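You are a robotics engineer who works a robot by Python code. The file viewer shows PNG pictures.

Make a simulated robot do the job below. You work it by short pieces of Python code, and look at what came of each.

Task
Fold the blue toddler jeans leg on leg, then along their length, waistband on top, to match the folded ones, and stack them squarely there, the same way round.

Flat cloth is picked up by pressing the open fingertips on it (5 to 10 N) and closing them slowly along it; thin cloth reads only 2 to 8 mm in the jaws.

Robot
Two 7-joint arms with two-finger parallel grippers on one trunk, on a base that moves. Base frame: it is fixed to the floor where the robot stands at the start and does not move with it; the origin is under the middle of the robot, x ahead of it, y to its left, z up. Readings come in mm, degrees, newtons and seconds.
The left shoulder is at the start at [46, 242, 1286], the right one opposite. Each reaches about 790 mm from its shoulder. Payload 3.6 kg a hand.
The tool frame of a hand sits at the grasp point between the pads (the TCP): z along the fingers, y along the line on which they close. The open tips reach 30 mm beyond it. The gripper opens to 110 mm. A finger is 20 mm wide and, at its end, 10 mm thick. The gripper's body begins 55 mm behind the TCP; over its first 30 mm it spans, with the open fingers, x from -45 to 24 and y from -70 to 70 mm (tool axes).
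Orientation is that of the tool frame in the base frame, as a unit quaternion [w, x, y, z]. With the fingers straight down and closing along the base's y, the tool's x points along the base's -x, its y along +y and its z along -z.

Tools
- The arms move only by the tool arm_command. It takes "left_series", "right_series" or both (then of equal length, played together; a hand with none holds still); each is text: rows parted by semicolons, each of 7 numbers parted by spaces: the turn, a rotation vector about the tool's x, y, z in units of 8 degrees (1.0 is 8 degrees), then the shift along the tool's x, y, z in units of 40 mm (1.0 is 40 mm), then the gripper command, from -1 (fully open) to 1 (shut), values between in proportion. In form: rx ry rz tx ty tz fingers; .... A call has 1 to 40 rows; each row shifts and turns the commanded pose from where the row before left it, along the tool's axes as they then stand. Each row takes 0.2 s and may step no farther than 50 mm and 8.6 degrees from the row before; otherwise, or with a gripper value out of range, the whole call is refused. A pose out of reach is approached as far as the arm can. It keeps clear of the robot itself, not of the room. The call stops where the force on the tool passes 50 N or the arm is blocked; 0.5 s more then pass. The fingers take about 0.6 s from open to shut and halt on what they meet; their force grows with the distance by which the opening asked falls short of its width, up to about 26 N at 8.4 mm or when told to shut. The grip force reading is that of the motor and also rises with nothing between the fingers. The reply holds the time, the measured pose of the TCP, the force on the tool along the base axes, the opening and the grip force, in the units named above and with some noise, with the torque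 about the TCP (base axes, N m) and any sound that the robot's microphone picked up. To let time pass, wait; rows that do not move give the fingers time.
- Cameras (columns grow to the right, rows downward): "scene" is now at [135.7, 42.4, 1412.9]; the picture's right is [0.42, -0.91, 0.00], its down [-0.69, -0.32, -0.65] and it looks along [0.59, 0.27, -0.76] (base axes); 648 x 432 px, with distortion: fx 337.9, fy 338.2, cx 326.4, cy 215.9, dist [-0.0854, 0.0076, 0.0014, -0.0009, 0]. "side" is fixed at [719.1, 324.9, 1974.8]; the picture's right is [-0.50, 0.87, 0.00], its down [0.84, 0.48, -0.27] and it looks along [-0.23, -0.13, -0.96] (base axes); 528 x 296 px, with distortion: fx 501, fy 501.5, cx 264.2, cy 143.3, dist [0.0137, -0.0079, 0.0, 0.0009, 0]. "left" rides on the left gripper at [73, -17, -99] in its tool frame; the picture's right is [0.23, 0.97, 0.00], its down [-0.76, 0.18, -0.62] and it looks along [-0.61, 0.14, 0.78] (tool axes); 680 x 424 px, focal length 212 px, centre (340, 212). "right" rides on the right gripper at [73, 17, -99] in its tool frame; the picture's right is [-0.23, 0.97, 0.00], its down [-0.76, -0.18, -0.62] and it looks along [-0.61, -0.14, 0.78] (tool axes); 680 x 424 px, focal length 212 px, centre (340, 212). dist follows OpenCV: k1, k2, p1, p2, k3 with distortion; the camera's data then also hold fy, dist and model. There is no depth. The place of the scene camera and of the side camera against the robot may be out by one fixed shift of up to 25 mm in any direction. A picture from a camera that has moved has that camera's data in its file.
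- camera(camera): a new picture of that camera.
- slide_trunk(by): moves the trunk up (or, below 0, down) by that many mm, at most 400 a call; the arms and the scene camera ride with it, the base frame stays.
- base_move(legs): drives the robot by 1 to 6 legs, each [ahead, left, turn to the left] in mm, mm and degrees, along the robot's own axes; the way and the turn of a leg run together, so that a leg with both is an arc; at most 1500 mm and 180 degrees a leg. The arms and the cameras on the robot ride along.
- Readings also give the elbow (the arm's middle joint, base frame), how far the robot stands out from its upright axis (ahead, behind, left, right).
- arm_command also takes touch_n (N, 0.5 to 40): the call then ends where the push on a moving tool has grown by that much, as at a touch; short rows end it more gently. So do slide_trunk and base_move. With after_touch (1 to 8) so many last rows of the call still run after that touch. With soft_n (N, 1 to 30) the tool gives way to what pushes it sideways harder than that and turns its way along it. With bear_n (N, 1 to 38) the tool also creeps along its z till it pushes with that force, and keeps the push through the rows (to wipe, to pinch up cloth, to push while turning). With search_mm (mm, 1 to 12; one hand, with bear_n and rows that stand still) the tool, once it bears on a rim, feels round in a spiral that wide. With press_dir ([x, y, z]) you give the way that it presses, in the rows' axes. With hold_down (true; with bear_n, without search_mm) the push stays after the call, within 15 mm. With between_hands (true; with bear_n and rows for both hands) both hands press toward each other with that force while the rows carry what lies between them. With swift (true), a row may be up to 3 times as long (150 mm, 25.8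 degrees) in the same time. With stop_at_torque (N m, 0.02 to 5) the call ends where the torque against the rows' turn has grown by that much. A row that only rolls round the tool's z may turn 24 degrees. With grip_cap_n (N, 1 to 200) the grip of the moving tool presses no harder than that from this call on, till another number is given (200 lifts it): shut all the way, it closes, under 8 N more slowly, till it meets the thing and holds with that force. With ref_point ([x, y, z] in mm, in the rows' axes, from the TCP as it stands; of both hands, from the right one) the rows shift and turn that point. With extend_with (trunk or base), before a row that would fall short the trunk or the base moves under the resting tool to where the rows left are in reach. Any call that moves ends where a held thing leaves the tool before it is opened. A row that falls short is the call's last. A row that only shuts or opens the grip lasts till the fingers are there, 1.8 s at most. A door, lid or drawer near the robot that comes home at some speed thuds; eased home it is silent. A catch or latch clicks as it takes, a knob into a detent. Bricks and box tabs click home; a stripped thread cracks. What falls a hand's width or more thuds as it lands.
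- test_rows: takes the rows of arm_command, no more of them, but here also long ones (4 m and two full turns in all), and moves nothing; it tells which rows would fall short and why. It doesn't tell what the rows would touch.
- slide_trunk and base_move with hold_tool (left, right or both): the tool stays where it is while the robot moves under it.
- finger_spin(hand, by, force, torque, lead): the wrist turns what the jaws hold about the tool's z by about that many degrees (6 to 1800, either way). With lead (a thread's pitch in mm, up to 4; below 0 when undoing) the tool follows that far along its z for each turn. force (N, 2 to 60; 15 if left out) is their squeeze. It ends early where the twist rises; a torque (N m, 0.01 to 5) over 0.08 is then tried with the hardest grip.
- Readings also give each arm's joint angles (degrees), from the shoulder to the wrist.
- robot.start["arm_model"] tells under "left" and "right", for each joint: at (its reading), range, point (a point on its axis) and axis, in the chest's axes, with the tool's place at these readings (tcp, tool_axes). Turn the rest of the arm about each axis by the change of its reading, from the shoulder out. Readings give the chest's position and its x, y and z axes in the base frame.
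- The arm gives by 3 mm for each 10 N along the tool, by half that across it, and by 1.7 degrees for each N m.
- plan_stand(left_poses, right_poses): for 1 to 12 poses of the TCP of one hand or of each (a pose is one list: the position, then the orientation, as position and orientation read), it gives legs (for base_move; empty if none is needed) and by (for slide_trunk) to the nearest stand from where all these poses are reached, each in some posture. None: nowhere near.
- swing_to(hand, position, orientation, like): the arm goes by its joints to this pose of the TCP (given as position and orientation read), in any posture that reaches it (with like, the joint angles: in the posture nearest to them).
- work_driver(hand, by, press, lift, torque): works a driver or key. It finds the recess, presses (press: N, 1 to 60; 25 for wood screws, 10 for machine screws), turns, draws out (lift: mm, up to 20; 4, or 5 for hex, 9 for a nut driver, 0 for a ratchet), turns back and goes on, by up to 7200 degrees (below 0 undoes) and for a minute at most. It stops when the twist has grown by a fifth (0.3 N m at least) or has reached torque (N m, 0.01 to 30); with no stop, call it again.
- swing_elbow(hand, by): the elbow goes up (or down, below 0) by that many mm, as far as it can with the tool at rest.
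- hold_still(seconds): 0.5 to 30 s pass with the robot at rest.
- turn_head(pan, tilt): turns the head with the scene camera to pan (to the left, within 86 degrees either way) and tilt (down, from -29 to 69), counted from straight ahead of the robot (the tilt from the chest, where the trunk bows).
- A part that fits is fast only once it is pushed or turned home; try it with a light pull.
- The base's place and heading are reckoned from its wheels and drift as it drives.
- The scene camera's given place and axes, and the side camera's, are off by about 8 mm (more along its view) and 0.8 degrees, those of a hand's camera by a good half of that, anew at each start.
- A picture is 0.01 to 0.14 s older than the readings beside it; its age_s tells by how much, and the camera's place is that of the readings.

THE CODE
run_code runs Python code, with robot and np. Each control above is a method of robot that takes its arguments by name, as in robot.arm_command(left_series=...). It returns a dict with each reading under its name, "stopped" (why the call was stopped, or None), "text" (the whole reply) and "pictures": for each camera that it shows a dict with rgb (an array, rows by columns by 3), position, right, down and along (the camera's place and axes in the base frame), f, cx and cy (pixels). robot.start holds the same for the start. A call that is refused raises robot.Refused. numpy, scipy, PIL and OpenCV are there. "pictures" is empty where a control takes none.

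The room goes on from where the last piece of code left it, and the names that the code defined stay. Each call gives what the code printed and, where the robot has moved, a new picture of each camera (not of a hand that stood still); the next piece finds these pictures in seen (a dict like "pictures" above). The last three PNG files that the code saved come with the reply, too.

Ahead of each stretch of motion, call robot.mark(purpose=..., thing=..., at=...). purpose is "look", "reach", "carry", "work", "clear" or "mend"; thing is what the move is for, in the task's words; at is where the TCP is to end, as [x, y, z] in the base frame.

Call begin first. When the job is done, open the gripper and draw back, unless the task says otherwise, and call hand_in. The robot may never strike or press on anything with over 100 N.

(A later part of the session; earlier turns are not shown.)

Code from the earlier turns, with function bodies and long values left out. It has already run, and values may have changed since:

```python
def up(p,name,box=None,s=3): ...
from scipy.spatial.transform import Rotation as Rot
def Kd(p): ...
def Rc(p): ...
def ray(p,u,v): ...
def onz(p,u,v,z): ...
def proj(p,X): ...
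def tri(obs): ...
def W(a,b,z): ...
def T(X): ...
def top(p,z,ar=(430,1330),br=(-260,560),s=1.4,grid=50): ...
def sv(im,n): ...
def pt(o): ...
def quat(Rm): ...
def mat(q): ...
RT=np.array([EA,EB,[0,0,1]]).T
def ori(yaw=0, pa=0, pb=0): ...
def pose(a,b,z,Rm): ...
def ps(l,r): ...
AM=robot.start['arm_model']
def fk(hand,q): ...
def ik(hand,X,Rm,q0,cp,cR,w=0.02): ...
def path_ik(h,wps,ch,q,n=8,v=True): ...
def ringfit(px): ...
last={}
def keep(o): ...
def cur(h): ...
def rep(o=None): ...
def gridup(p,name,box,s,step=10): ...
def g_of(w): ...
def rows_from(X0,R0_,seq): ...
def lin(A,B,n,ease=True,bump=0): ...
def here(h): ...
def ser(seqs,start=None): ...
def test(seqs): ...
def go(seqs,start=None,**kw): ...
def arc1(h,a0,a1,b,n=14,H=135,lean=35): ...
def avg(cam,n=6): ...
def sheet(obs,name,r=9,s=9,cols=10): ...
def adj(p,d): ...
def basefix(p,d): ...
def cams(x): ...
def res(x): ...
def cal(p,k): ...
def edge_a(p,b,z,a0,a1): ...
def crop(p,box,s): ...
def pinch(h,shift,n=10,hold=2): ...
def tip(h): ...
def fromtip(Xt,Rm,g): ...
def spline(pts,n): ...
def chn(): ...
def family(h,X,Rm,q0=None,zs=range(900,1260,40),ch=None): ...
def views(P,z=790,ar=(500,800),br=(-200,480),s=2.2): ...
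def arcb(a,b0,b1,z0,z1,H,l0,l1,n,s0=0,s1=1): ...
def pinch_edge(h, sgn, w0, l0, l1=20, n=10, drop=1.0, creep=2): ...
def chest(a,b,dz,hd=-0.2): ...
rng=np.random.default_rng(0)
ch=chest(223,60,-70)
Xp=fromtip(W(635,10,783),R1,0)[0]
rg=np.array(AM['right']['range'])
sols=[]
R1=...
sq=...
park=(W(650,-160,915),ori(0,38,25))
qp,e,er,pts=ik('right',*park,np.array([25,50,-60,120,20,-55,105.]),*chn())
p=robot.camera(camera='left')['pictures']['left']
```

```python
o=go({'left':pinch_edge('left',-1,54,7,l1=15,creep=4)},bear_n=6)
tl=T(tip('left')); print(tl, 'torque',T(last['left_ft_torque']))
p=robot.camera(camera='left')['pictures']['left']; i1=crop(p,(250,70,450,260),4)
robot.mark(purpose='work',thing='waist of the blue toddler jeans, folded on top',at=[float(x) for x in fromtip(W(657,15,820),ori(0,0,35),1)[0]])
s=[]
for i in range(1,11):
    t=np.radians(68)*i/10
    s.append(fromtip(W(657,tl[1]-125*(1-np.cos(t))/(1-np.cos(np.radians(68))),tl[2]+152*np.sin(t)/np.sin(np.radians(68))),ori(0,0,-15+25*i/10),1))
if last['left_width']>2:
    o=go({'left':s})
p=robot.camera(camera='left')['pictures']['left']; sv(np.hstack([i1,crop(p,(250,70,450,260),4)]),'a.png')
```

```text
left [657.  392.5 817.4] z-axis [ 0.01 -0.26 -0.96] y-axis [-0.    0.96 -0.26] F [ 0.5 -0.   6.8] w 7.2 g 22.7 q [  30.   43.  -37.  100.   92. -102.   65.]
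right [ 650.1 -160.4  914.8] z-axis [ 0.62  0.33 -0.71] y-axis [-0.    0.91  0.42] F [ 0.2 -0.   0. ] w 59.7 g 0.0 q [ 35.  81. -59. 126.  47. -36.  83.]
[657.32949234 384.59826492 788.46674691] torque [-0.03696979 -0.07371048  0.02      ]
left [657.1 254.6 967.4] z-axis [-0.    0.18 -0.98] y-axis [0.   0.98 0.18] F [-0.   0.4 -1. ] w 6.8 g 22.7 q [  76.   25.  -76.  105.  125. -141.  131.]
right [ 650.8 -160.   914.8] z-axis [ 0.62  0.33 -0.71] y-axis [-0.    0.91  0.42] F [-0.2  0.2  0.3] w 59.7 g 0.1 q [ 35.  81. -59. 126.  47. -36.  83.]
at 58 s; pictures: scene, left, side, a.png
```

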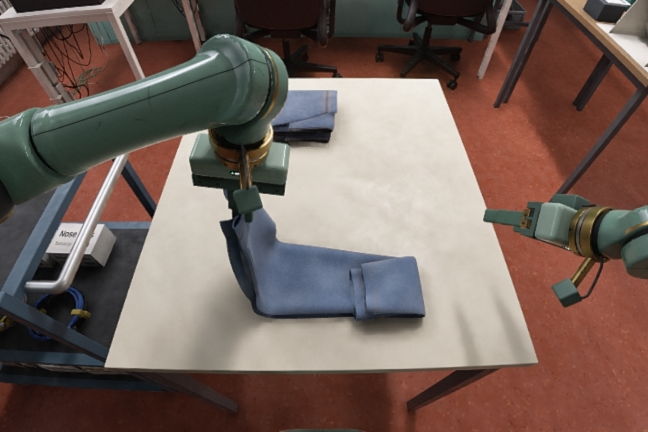

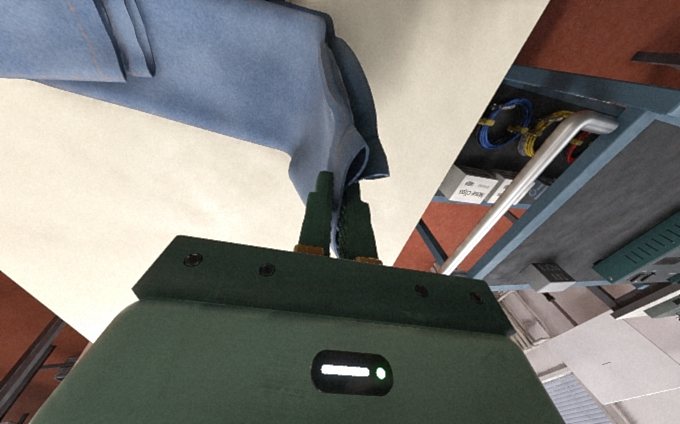

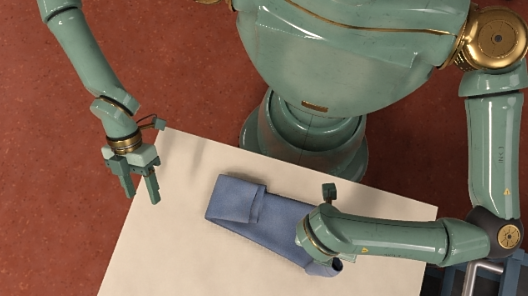

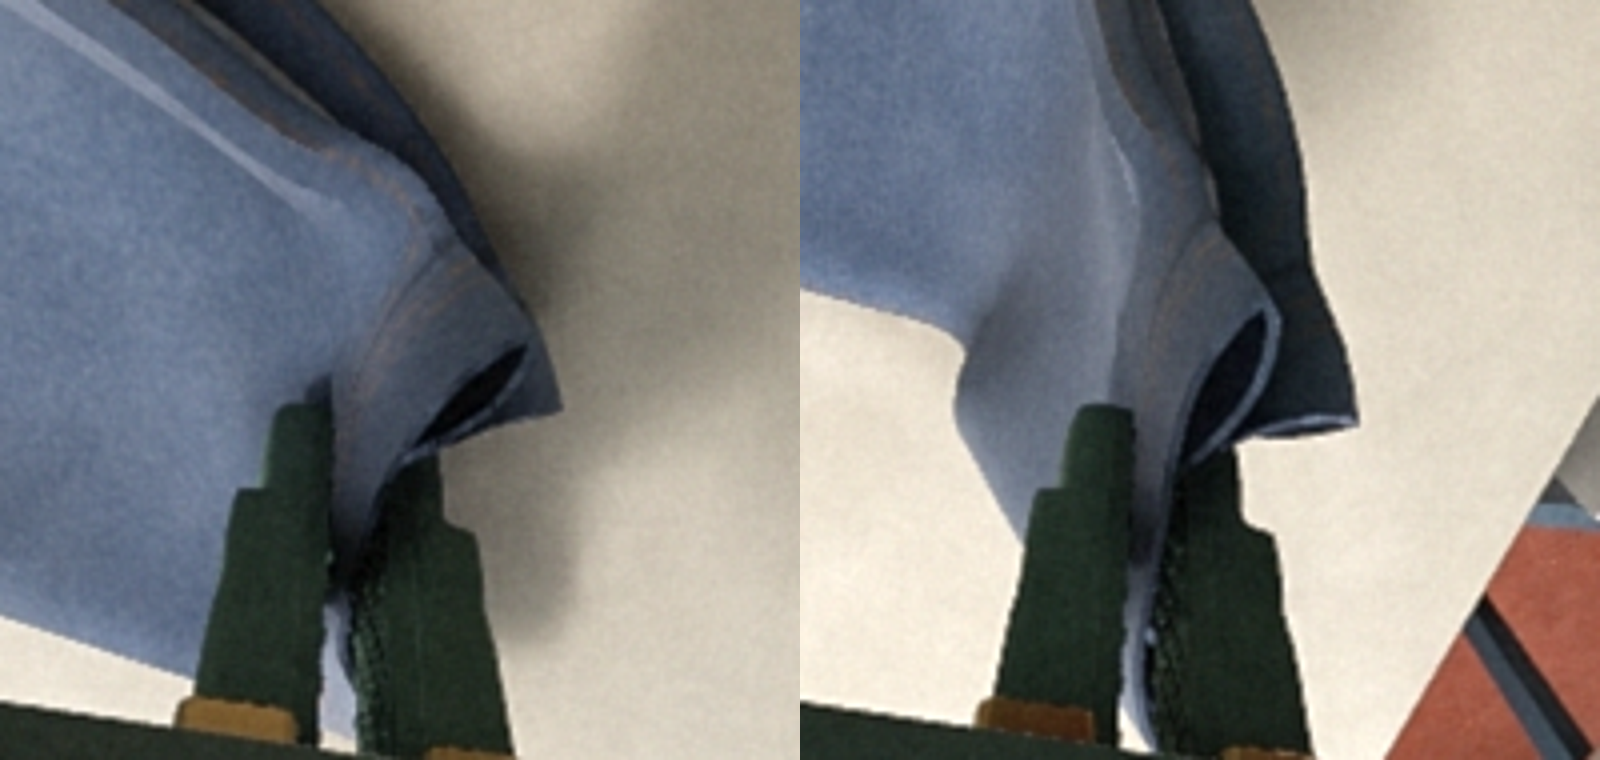

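```python
o=keep(robot.base_move(legs=[[0,-120,0]])); rep(o); print(last['robot x, y, heading'],T(tip('left')))
tl=T(tip('left'))
pl=spline([[*tl,10],[657,85,912,20],[657,45,868,30],[657,24,832,36]],10)
s3=[fromtip(W(*p[:3]),ori(0,0,p[3]),1) for p in pl]
test({'left':s3})
```

```text
left [656.8 134.3 967.4] z-axis [-0.    0.18 -0.98] y-axis [0.   0.98 0.18] F [-0.2 -0.1 -0.6] w 6.8 g 22.2 q [  76.   25.  -76.  105.  125. -141.  130.]
right [ 650.  -280.4  914.5] z-axis [ 0.62  0.34 -0.71] y-axis [-0.    0.91  0.42] F [ 0.4  0.4 -0.2] w 59.7 g 0.0 q [ 35.  81. -59. 126.  47. -36.  83.]
[210.2, 72.9, 12.6] [656.67610484 139.56290524 937.87344476]
every row is in reach
at 60 s; pictures: scene, right, left, side
```

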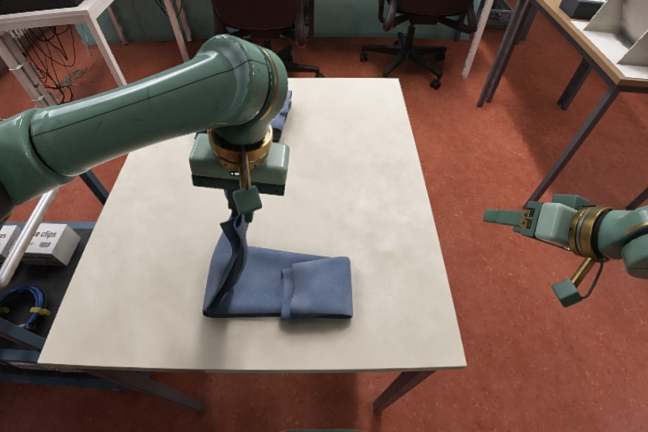

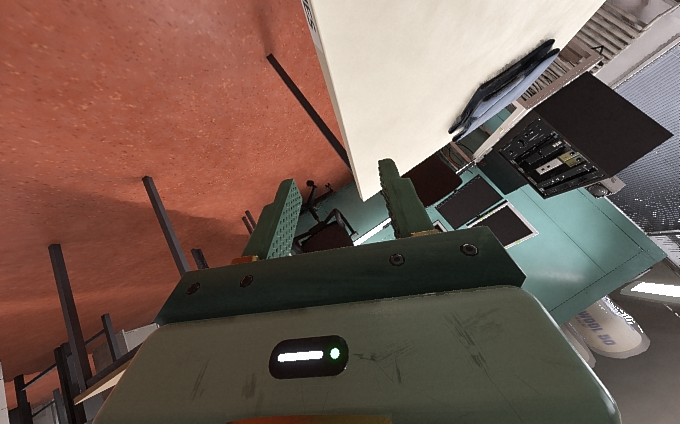

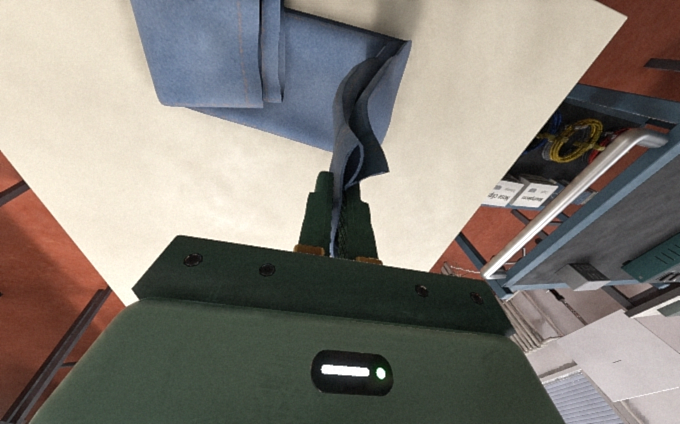

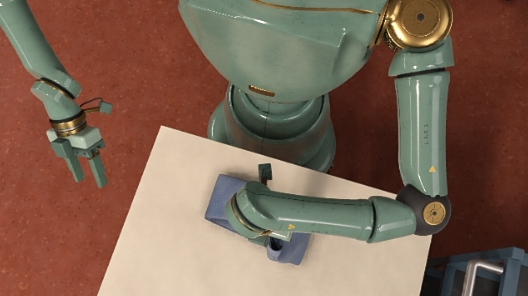

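```python
o=go({'left':s3}); print(T(tip('left')))
P11={c:avg(c,3) for c in ('scene','side','left')}
sv(views(P11,800,(500,800),(-120,300),3),'a.png')
sv(crop(P11['left'],(200,20,500,260),5),'b.png')
```

```text
left [657.1   7.2 856.5] z-axis [-0.    0.58 -0.81] y-axis [0.   0.81 0.58] F [-0.2  0.1 -0.5] w 6.8 g 22.5 q [  74.  -16. -101.   53.  118. -139.  127.]
right [ 650.1 -279.5  915. ] z-axis [ 0.62  0.34 -0.71] y-axis [-0.    0.91  0.42] F [0.1 0.2 0. ] w 59.7 g 0.1 q [ 35.  81. -59. 126.  47. -36.  83.]
[656.96033736  24.76550089 832.15777766]
at 62 s; pictures: scene, left, side, a.png, b.png
```

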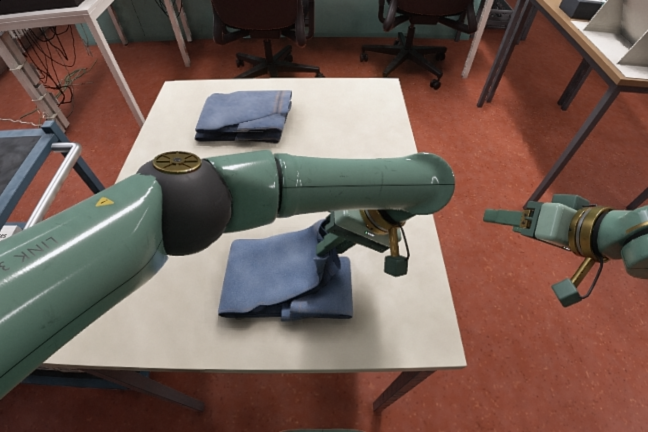

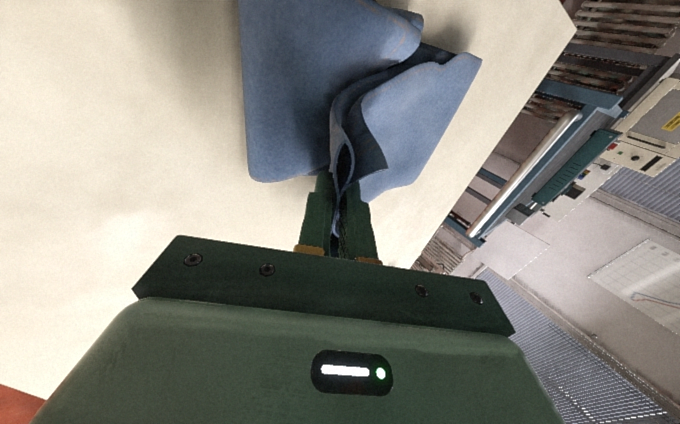

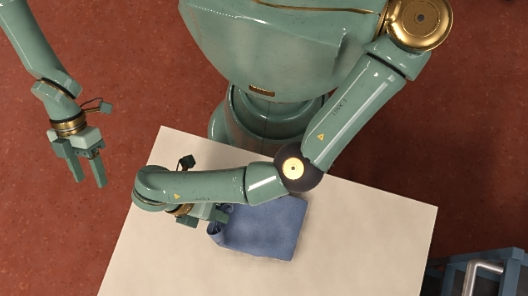

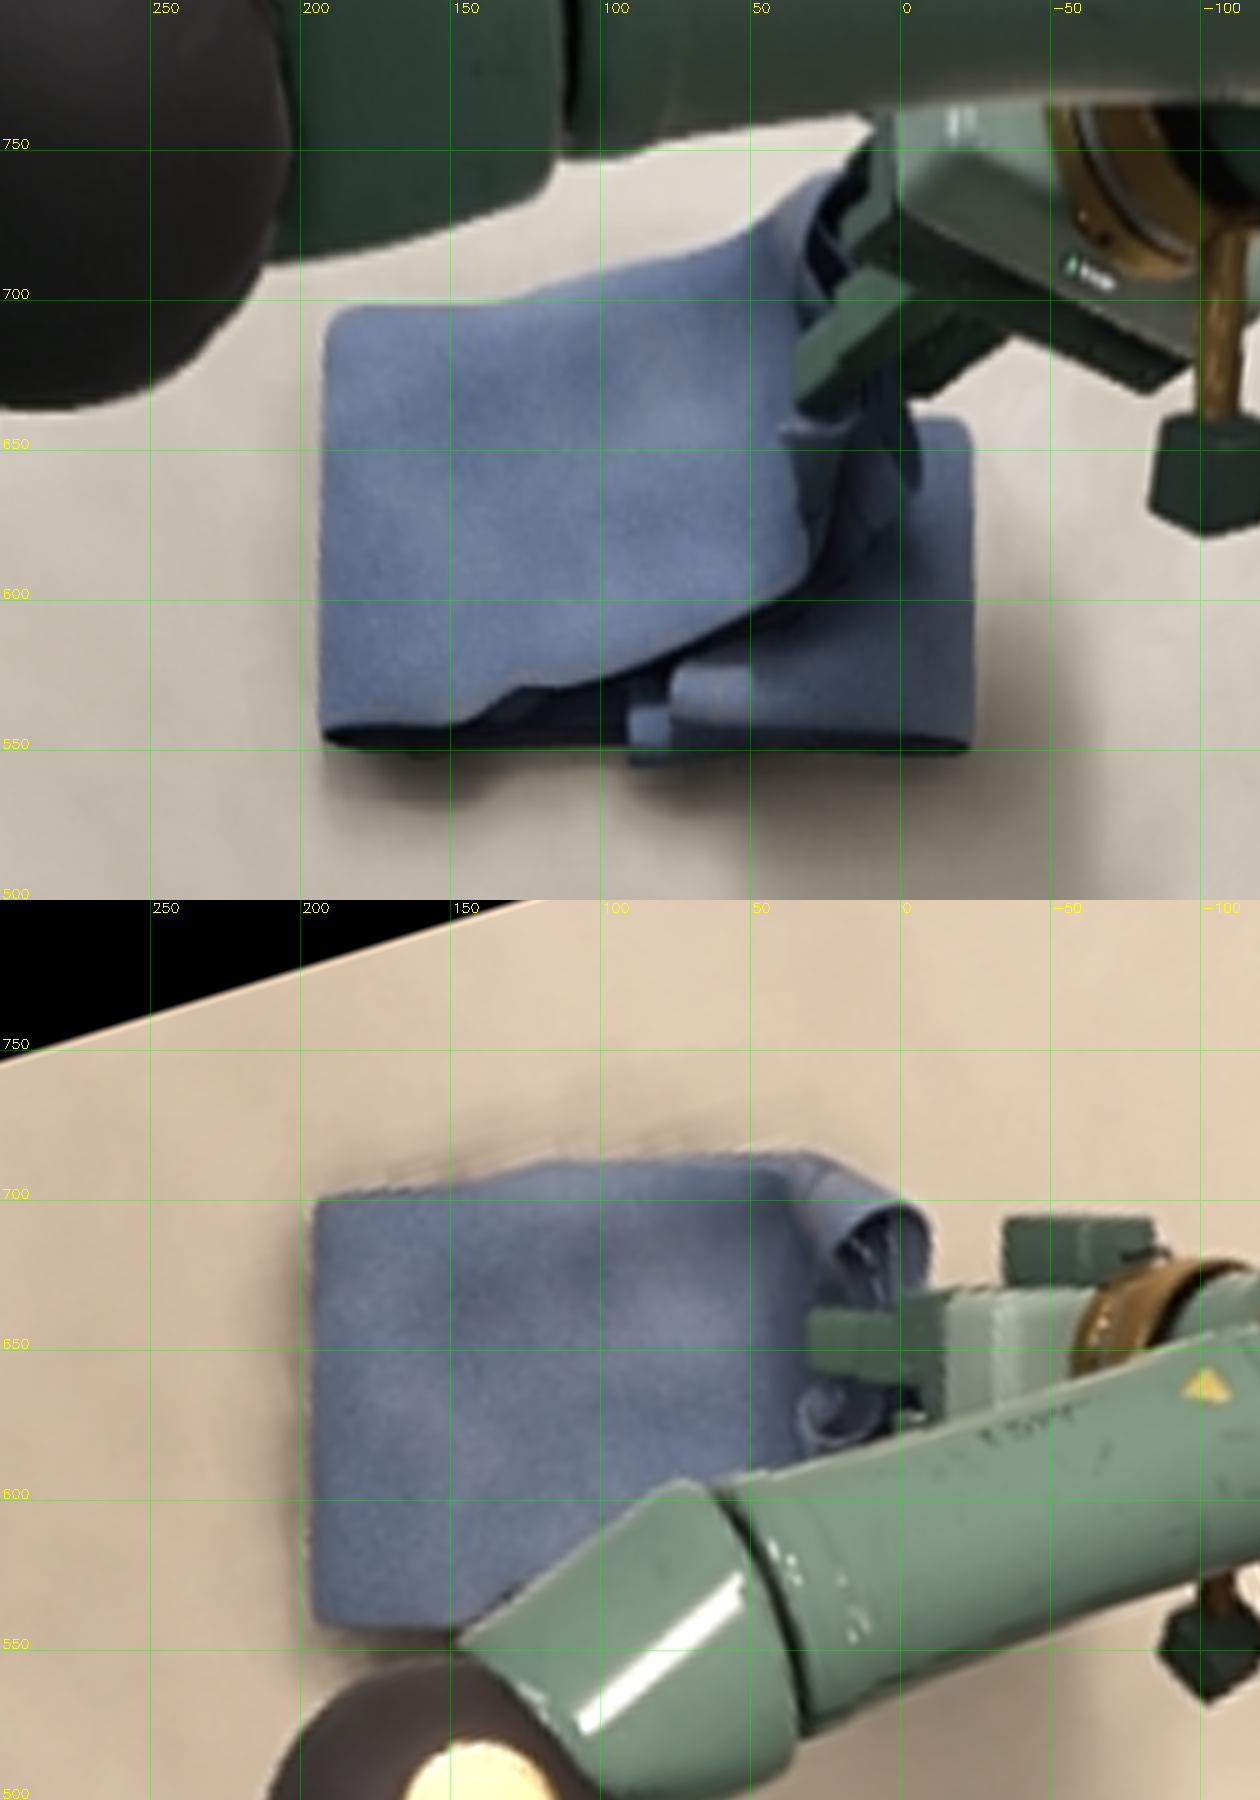

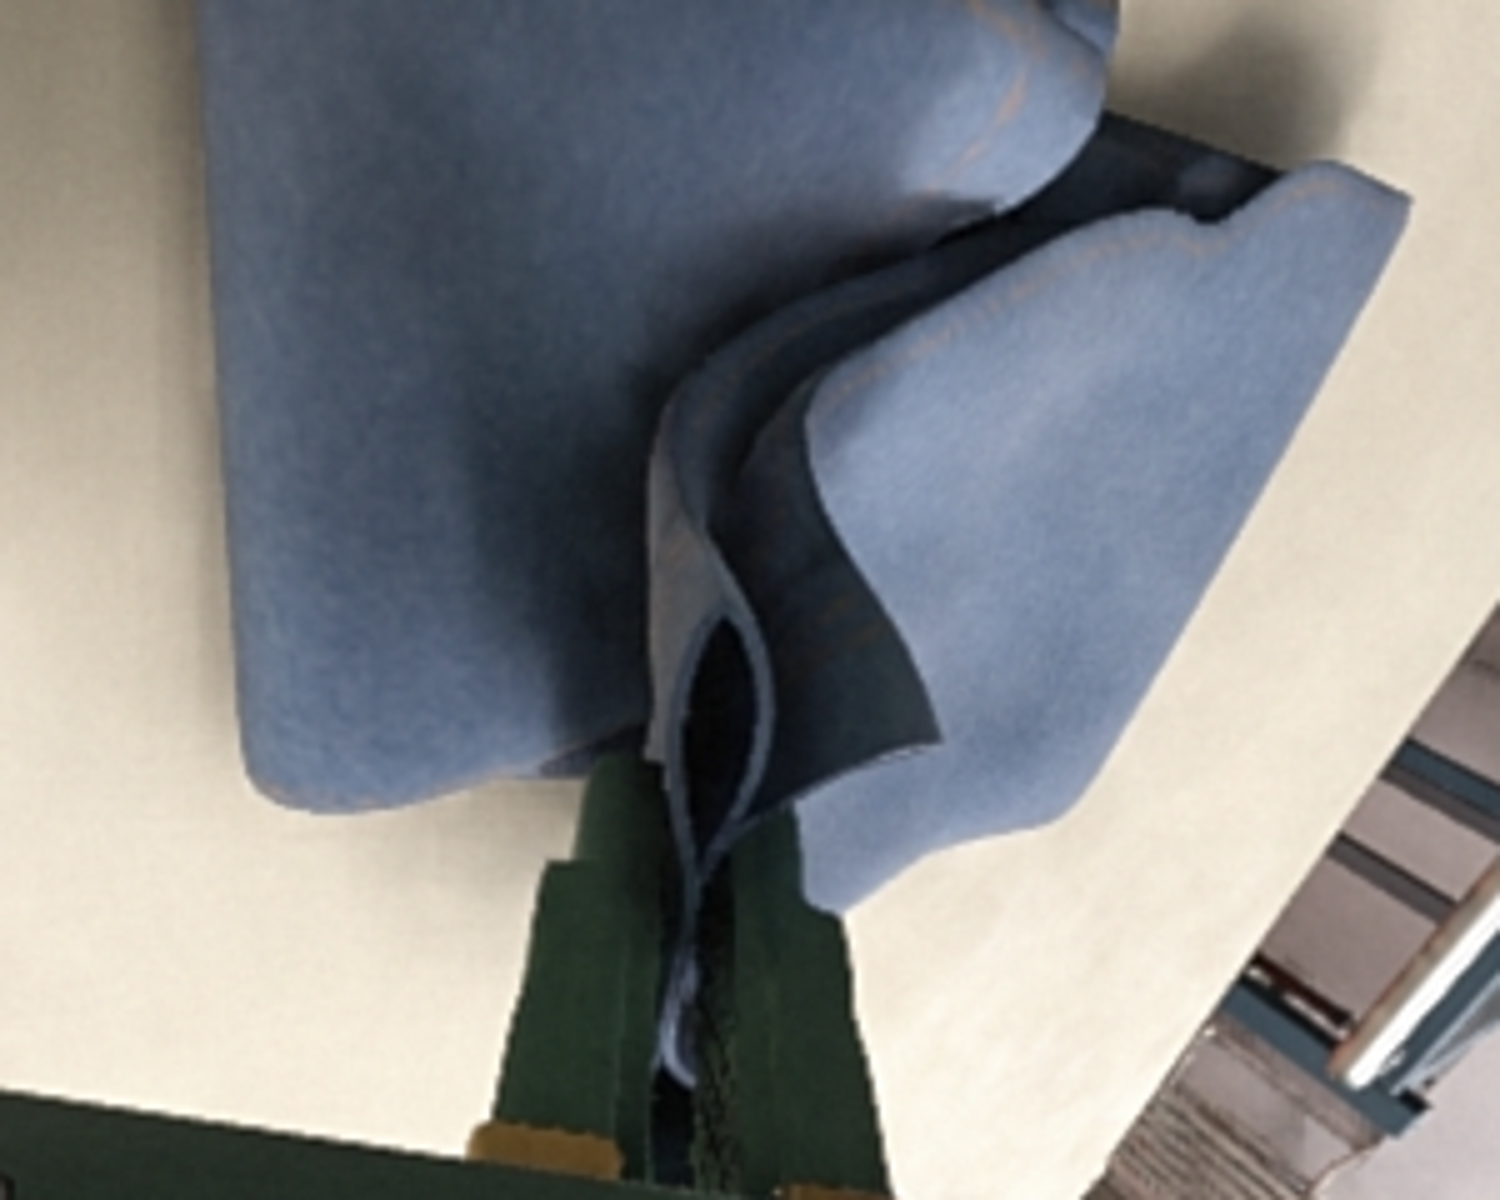

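```python
def fromfinger(P,Rm,w,sgn,g=None):
    # P: inner tip edge of the finger on the tool's sgn*y side
    return (np.array(P)-sgn*w/2*Rm[:,1]-30*Rm[:,2],Rm,g_of(w) if g is None else g)
X,Rm=cur('left'); U=T(tip('left')+3.5*Rm[:,1])
k=np.array([[U[1],U[2],7,36],[27,827,7,30],[25,825,13,23],[23,823,21,16],[19,821,28,9],[13,819,33,3],[5,818,36,-1],[-4,817,38,-3],[-13,817,40,-4],[-22,817,40,-4],[-31,819,40,-4],[-37,830,42,-6],[-36,850,45,-10],[-28,872,48,-14]])[1:]
s=[fromfinger(W(657,b,z),ori(0,0,l),w,1,1.0 if w<=7 else None) for b,z,w,l in k]
o=robot.test_rows(**ser({'left':s})); print(o['text'])
if 'every row' in o['text']:
    robot.mark(purpose='clear',thing='waistband of the blue toddler jeans',at=[float(x) for x in s[-1][0]])
    o=go({'left':s})
    P12={c:avg(c,3) for c in ('scene','side','left')}
    sv(views(P12,800,(500,800),(-120,300),3),'a.png')
    sv(crop(P12['left'],(250,20,600,280),4.5),'b.png')
```

```text
every row is in reach
left [656.4 -44.7 906.6] z-axis [ 0.   -0.24 -0.97] y-axis [ 0.    0.97 -0.24] F [-0.  -0.1  0.3] w 48.3 g 0.1 q [  66.    6.  -74.   88.   94. -104.  108.]
right [ 650.  -279.9  914.7] z-axis [ 0.62  0.34 -0.71] y-axis [-0.    0.91  0.42] F [0.2 0.1 0.3] w 59.7 g 0.1 q [ 35.  81. -59. 126.  47. -36.  83.]
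at 65 s; pictures: scene, left, side, a.png, b.png
```

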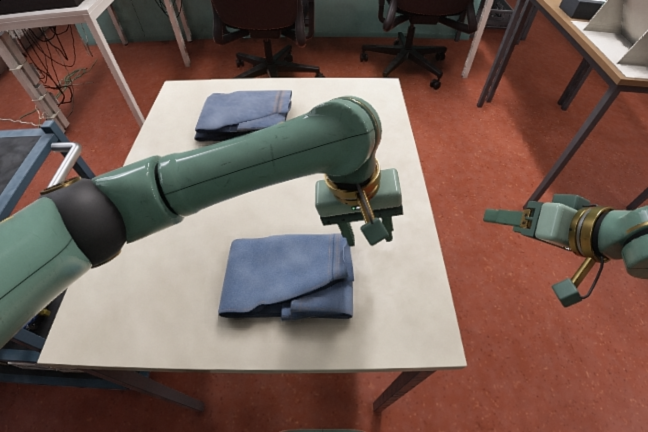

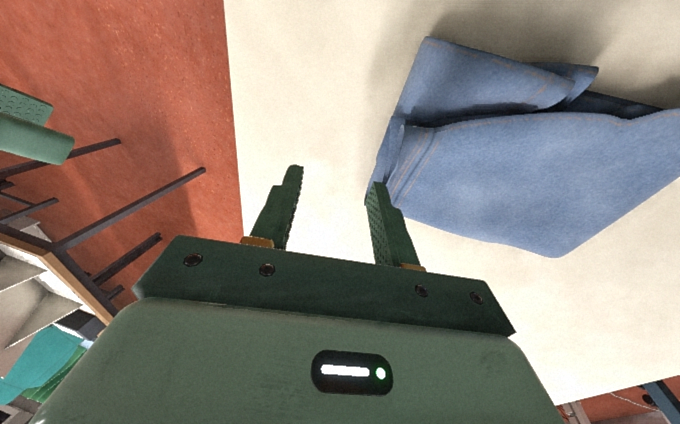

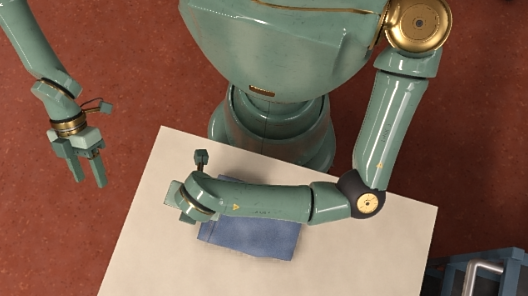

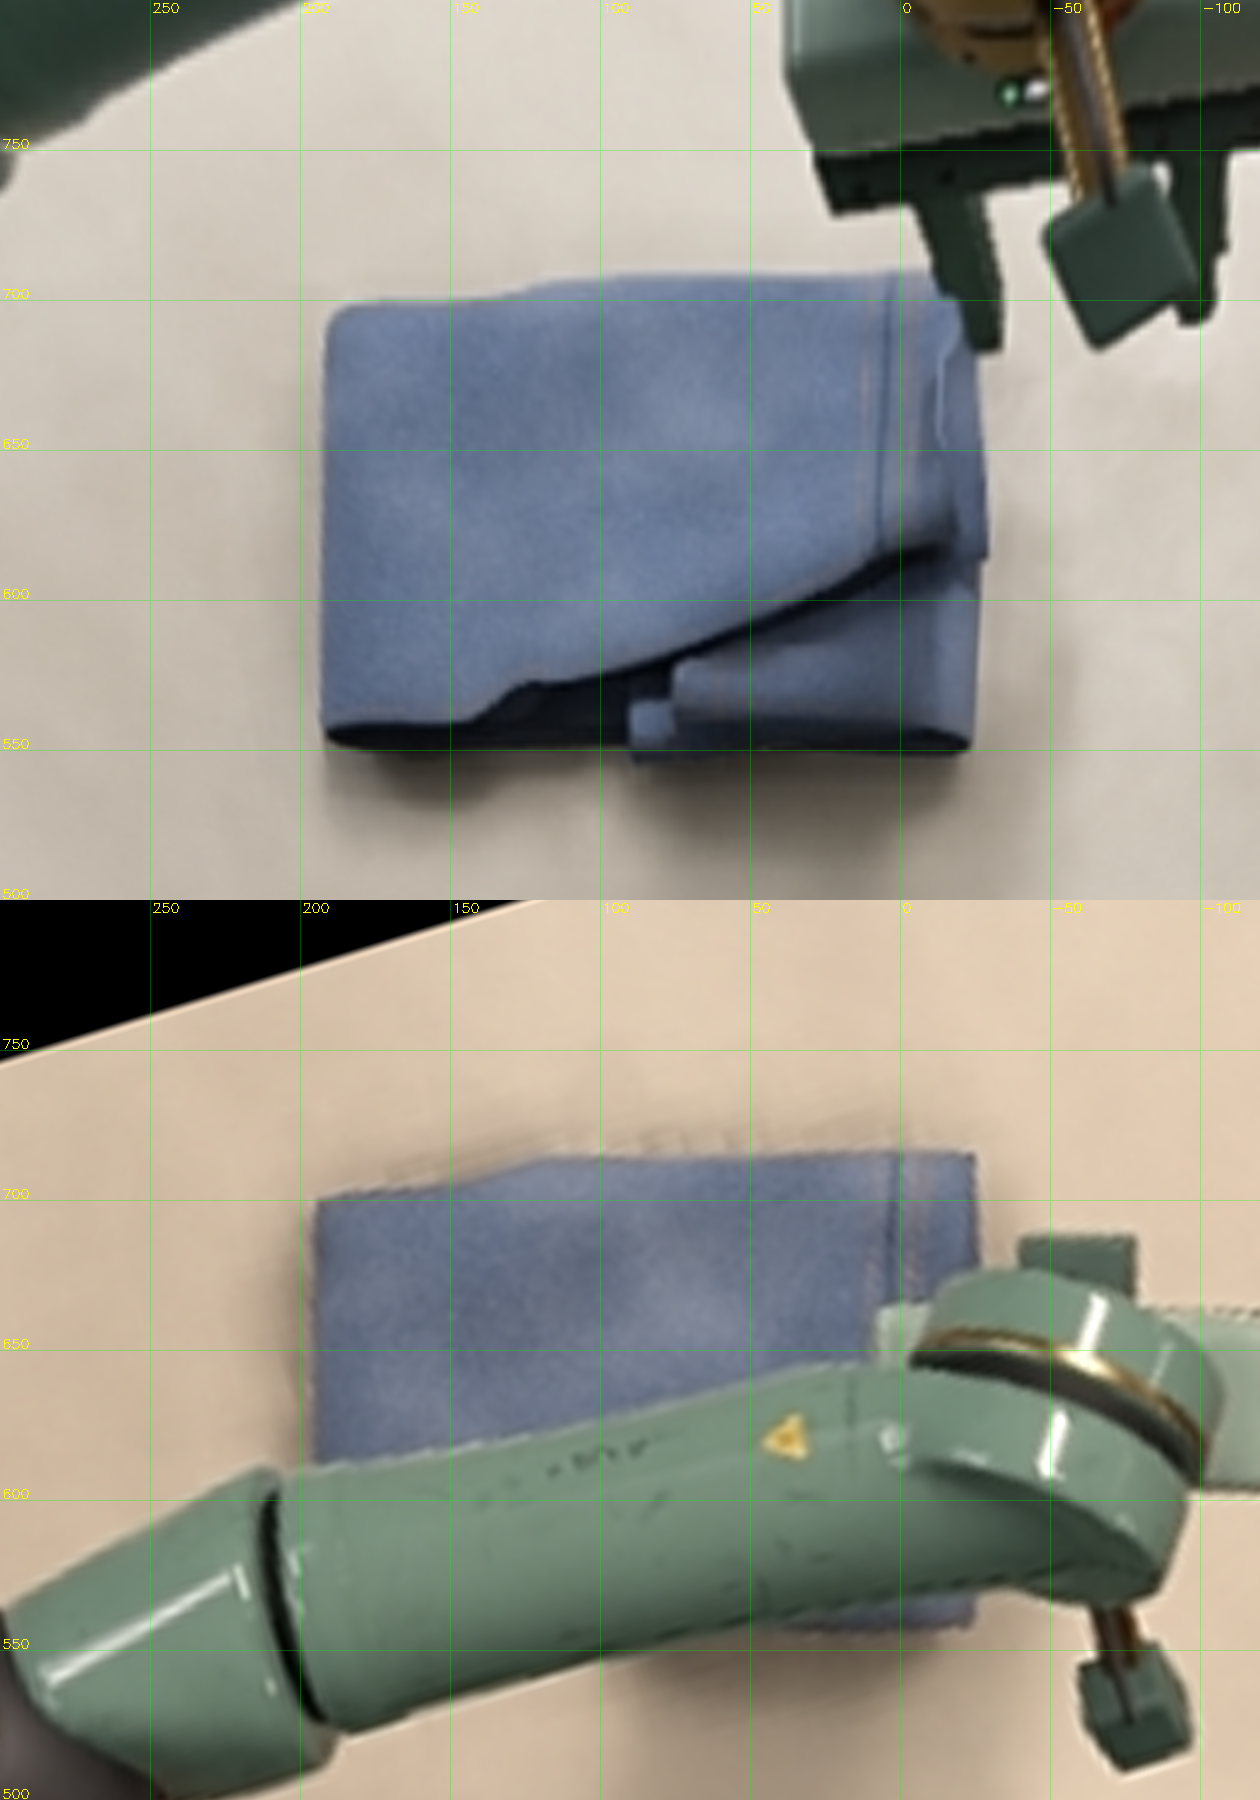

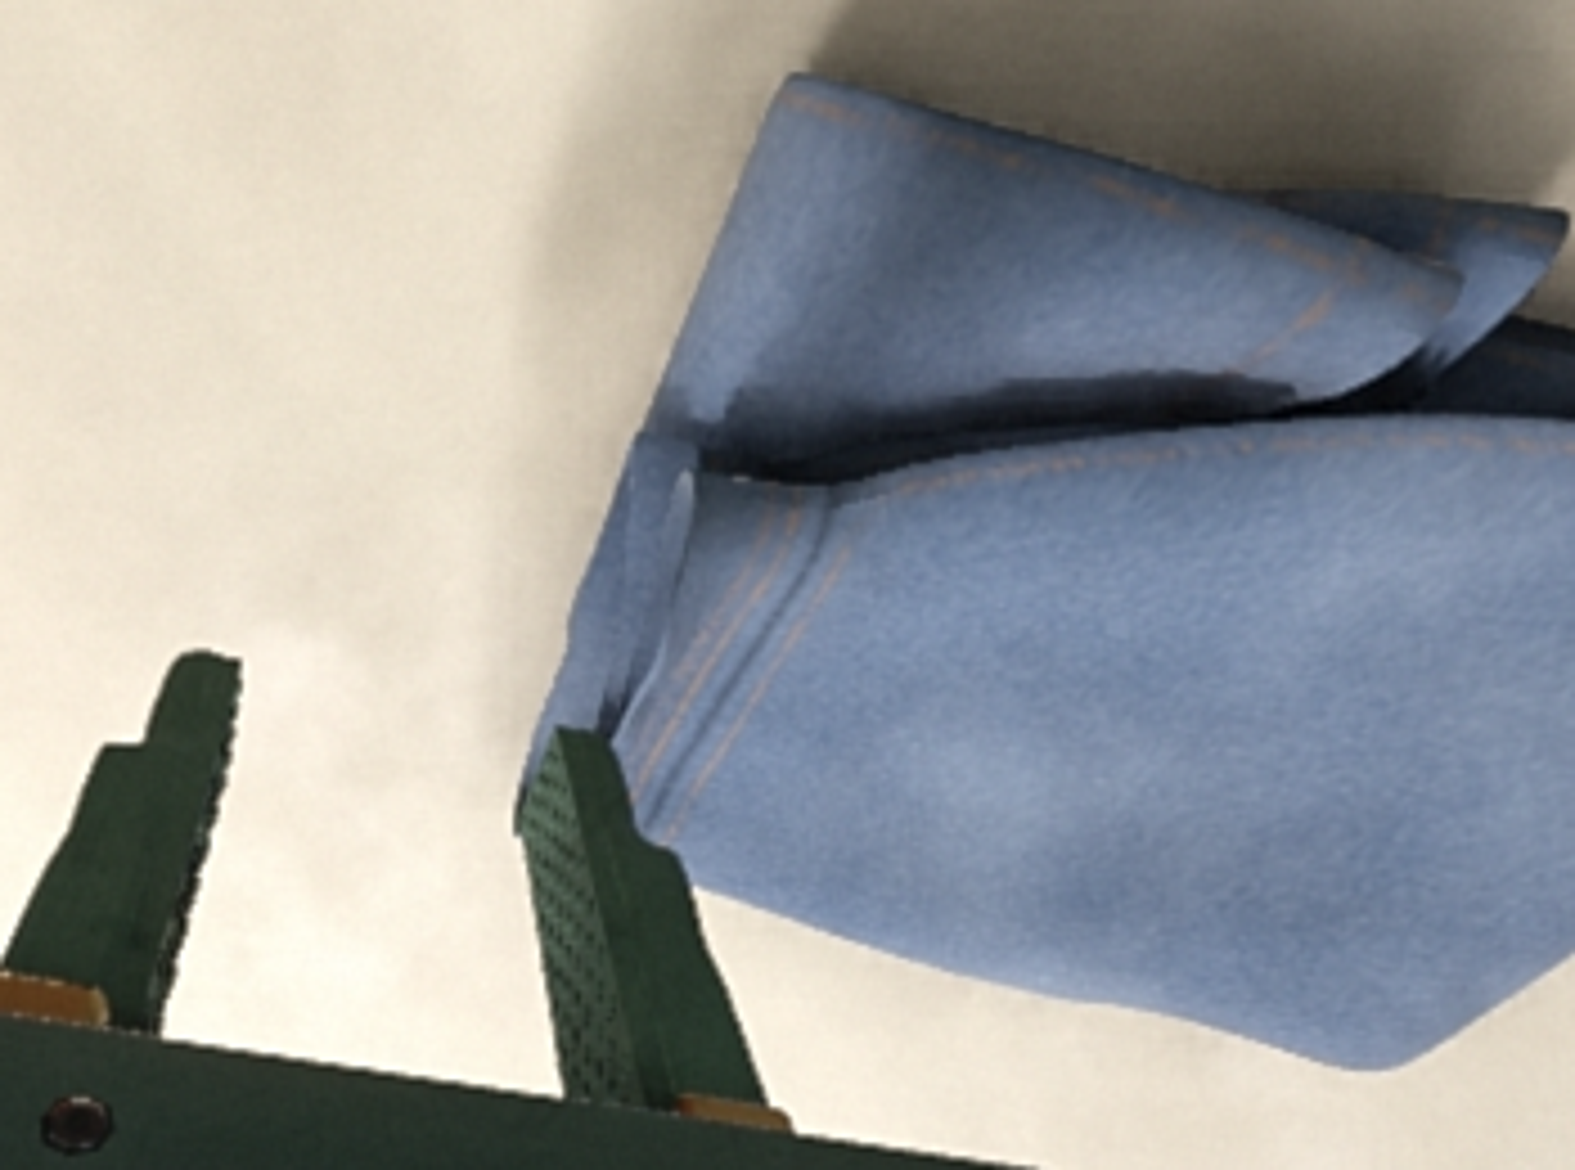

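```python
PA,TB=40,35
SG={'right':1,'left':-1}
def scoop(h,a,b,z,w,tb=TB,g=None,pa=PA):
    # a: middle of the fingertips; b: the lower finger's inner leading corner; z: the lower finger's lowest point
    sg=SG[h]; Rm=ori(0,pa,sg*tb); x,y,zz=(RT.T@Rm).T
    inner=30*zz+10*x-sg*w/2*y; low=inner-sg*8*y
    return (W(a-30*zz[0],b-inner[1],z-low[2]),Rm,g_of(w) if g is None else g)
def corner(h):
    X,Rm=cur(h); sg=SG[h]; w=last[h+'_width']; x,y,zz=(RT.T@Rm).T; X=T(X)
    inner=X+30*zz+10*x-sg*w/2*y; return np.round([X[0]+30*zz[0],inner[1],(inner-sg*8*y)[2]],1)
preL=scoop('left',638,208,806,68); preR=scoop('right',643,-40,802,68)
def path(A,B,via,n):
    P=spline([A[0]]+[np.array(v) for v in via]+[B[0]],4*n); P=np.vstack([A[0],P]); rv=Rot.from_matrix(A[1].T@B[1]).as_rotvec(); out=[]
    for i in range(1,n+1):
        s=i/n; s=0.5*s+0.5*(3*s*s-2*s**3); u=s*4*n; j=min(int(u),4*n-1); r=min(1,s*1.1)
        out.append((P[j]+(P[j+1]-P[j])*(u-j),A[1]@Rot.from_rotvec(rv*r).as_matrix(),A[2]+(B[2]-A[2])*r))
    return out
sq={'left':path(here('left'),preL,[W(640,90,915),W(622,180,890)],14),'right':path(here('right'),preR,[W(630,-110,890)],14)}
print(T(preL[0]),T(preR[0]))
o=robot.test_rows(**ser(sq)); print(o['text'])
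if 'every row' in o['text']:
    robot.mark(purpose='reach',thing='both ends of the folded blue toddler jeans',at=[float(x) for x in scoop('left',638,197,782,68)[0]])
    o=go(sq); print(corner('left'),corner('right'),T(last['left_elbow']),T(last['right_elbow']))
    P13={c:avg(c,3) for c in ('scene','side','left','right')}
    sv(views(P13,800,(500,800),(-120,300),3),'a.png')
    sv(np.hstack([crop(P13['left'],(170,40,450,280),3.2),crop(P13['right'],(230,40,510,280),3.2)]),'b.png')
```

```text
[618.71637171 197.01726001 854.18082432] [623.71637171 -29.01726001 850.18082432]
every row is in reach
left [619.6 197.1 854.8] z-axis [ 0.64 -0.44 -0.63] y-axis [-0.    0.82 -0.57] F [-0.7 -0.5  0.7] w 68.4 g 0.1 q [ 22.  59. -59. 127.  18. -45. 106.]
right [624.1 -28.8 850. ] z-axis [ 0.64  0.44 -0.63] y-axis [0.   0.82 0.57] F [ 0.2 -0.   0.5] w 68.8 g 0.1 q [ 25.  35. -64. 122.  17. -65. 108.]
[638.8 208.4 806.6] [643.5 -40.3 801.7] [ 347.59347761  519.48573063 1042.        ] [ 380.37757017 -374.90574031  963.        ]
at 69 s; pictures: scene, right, left, side, a.png, b.png
```

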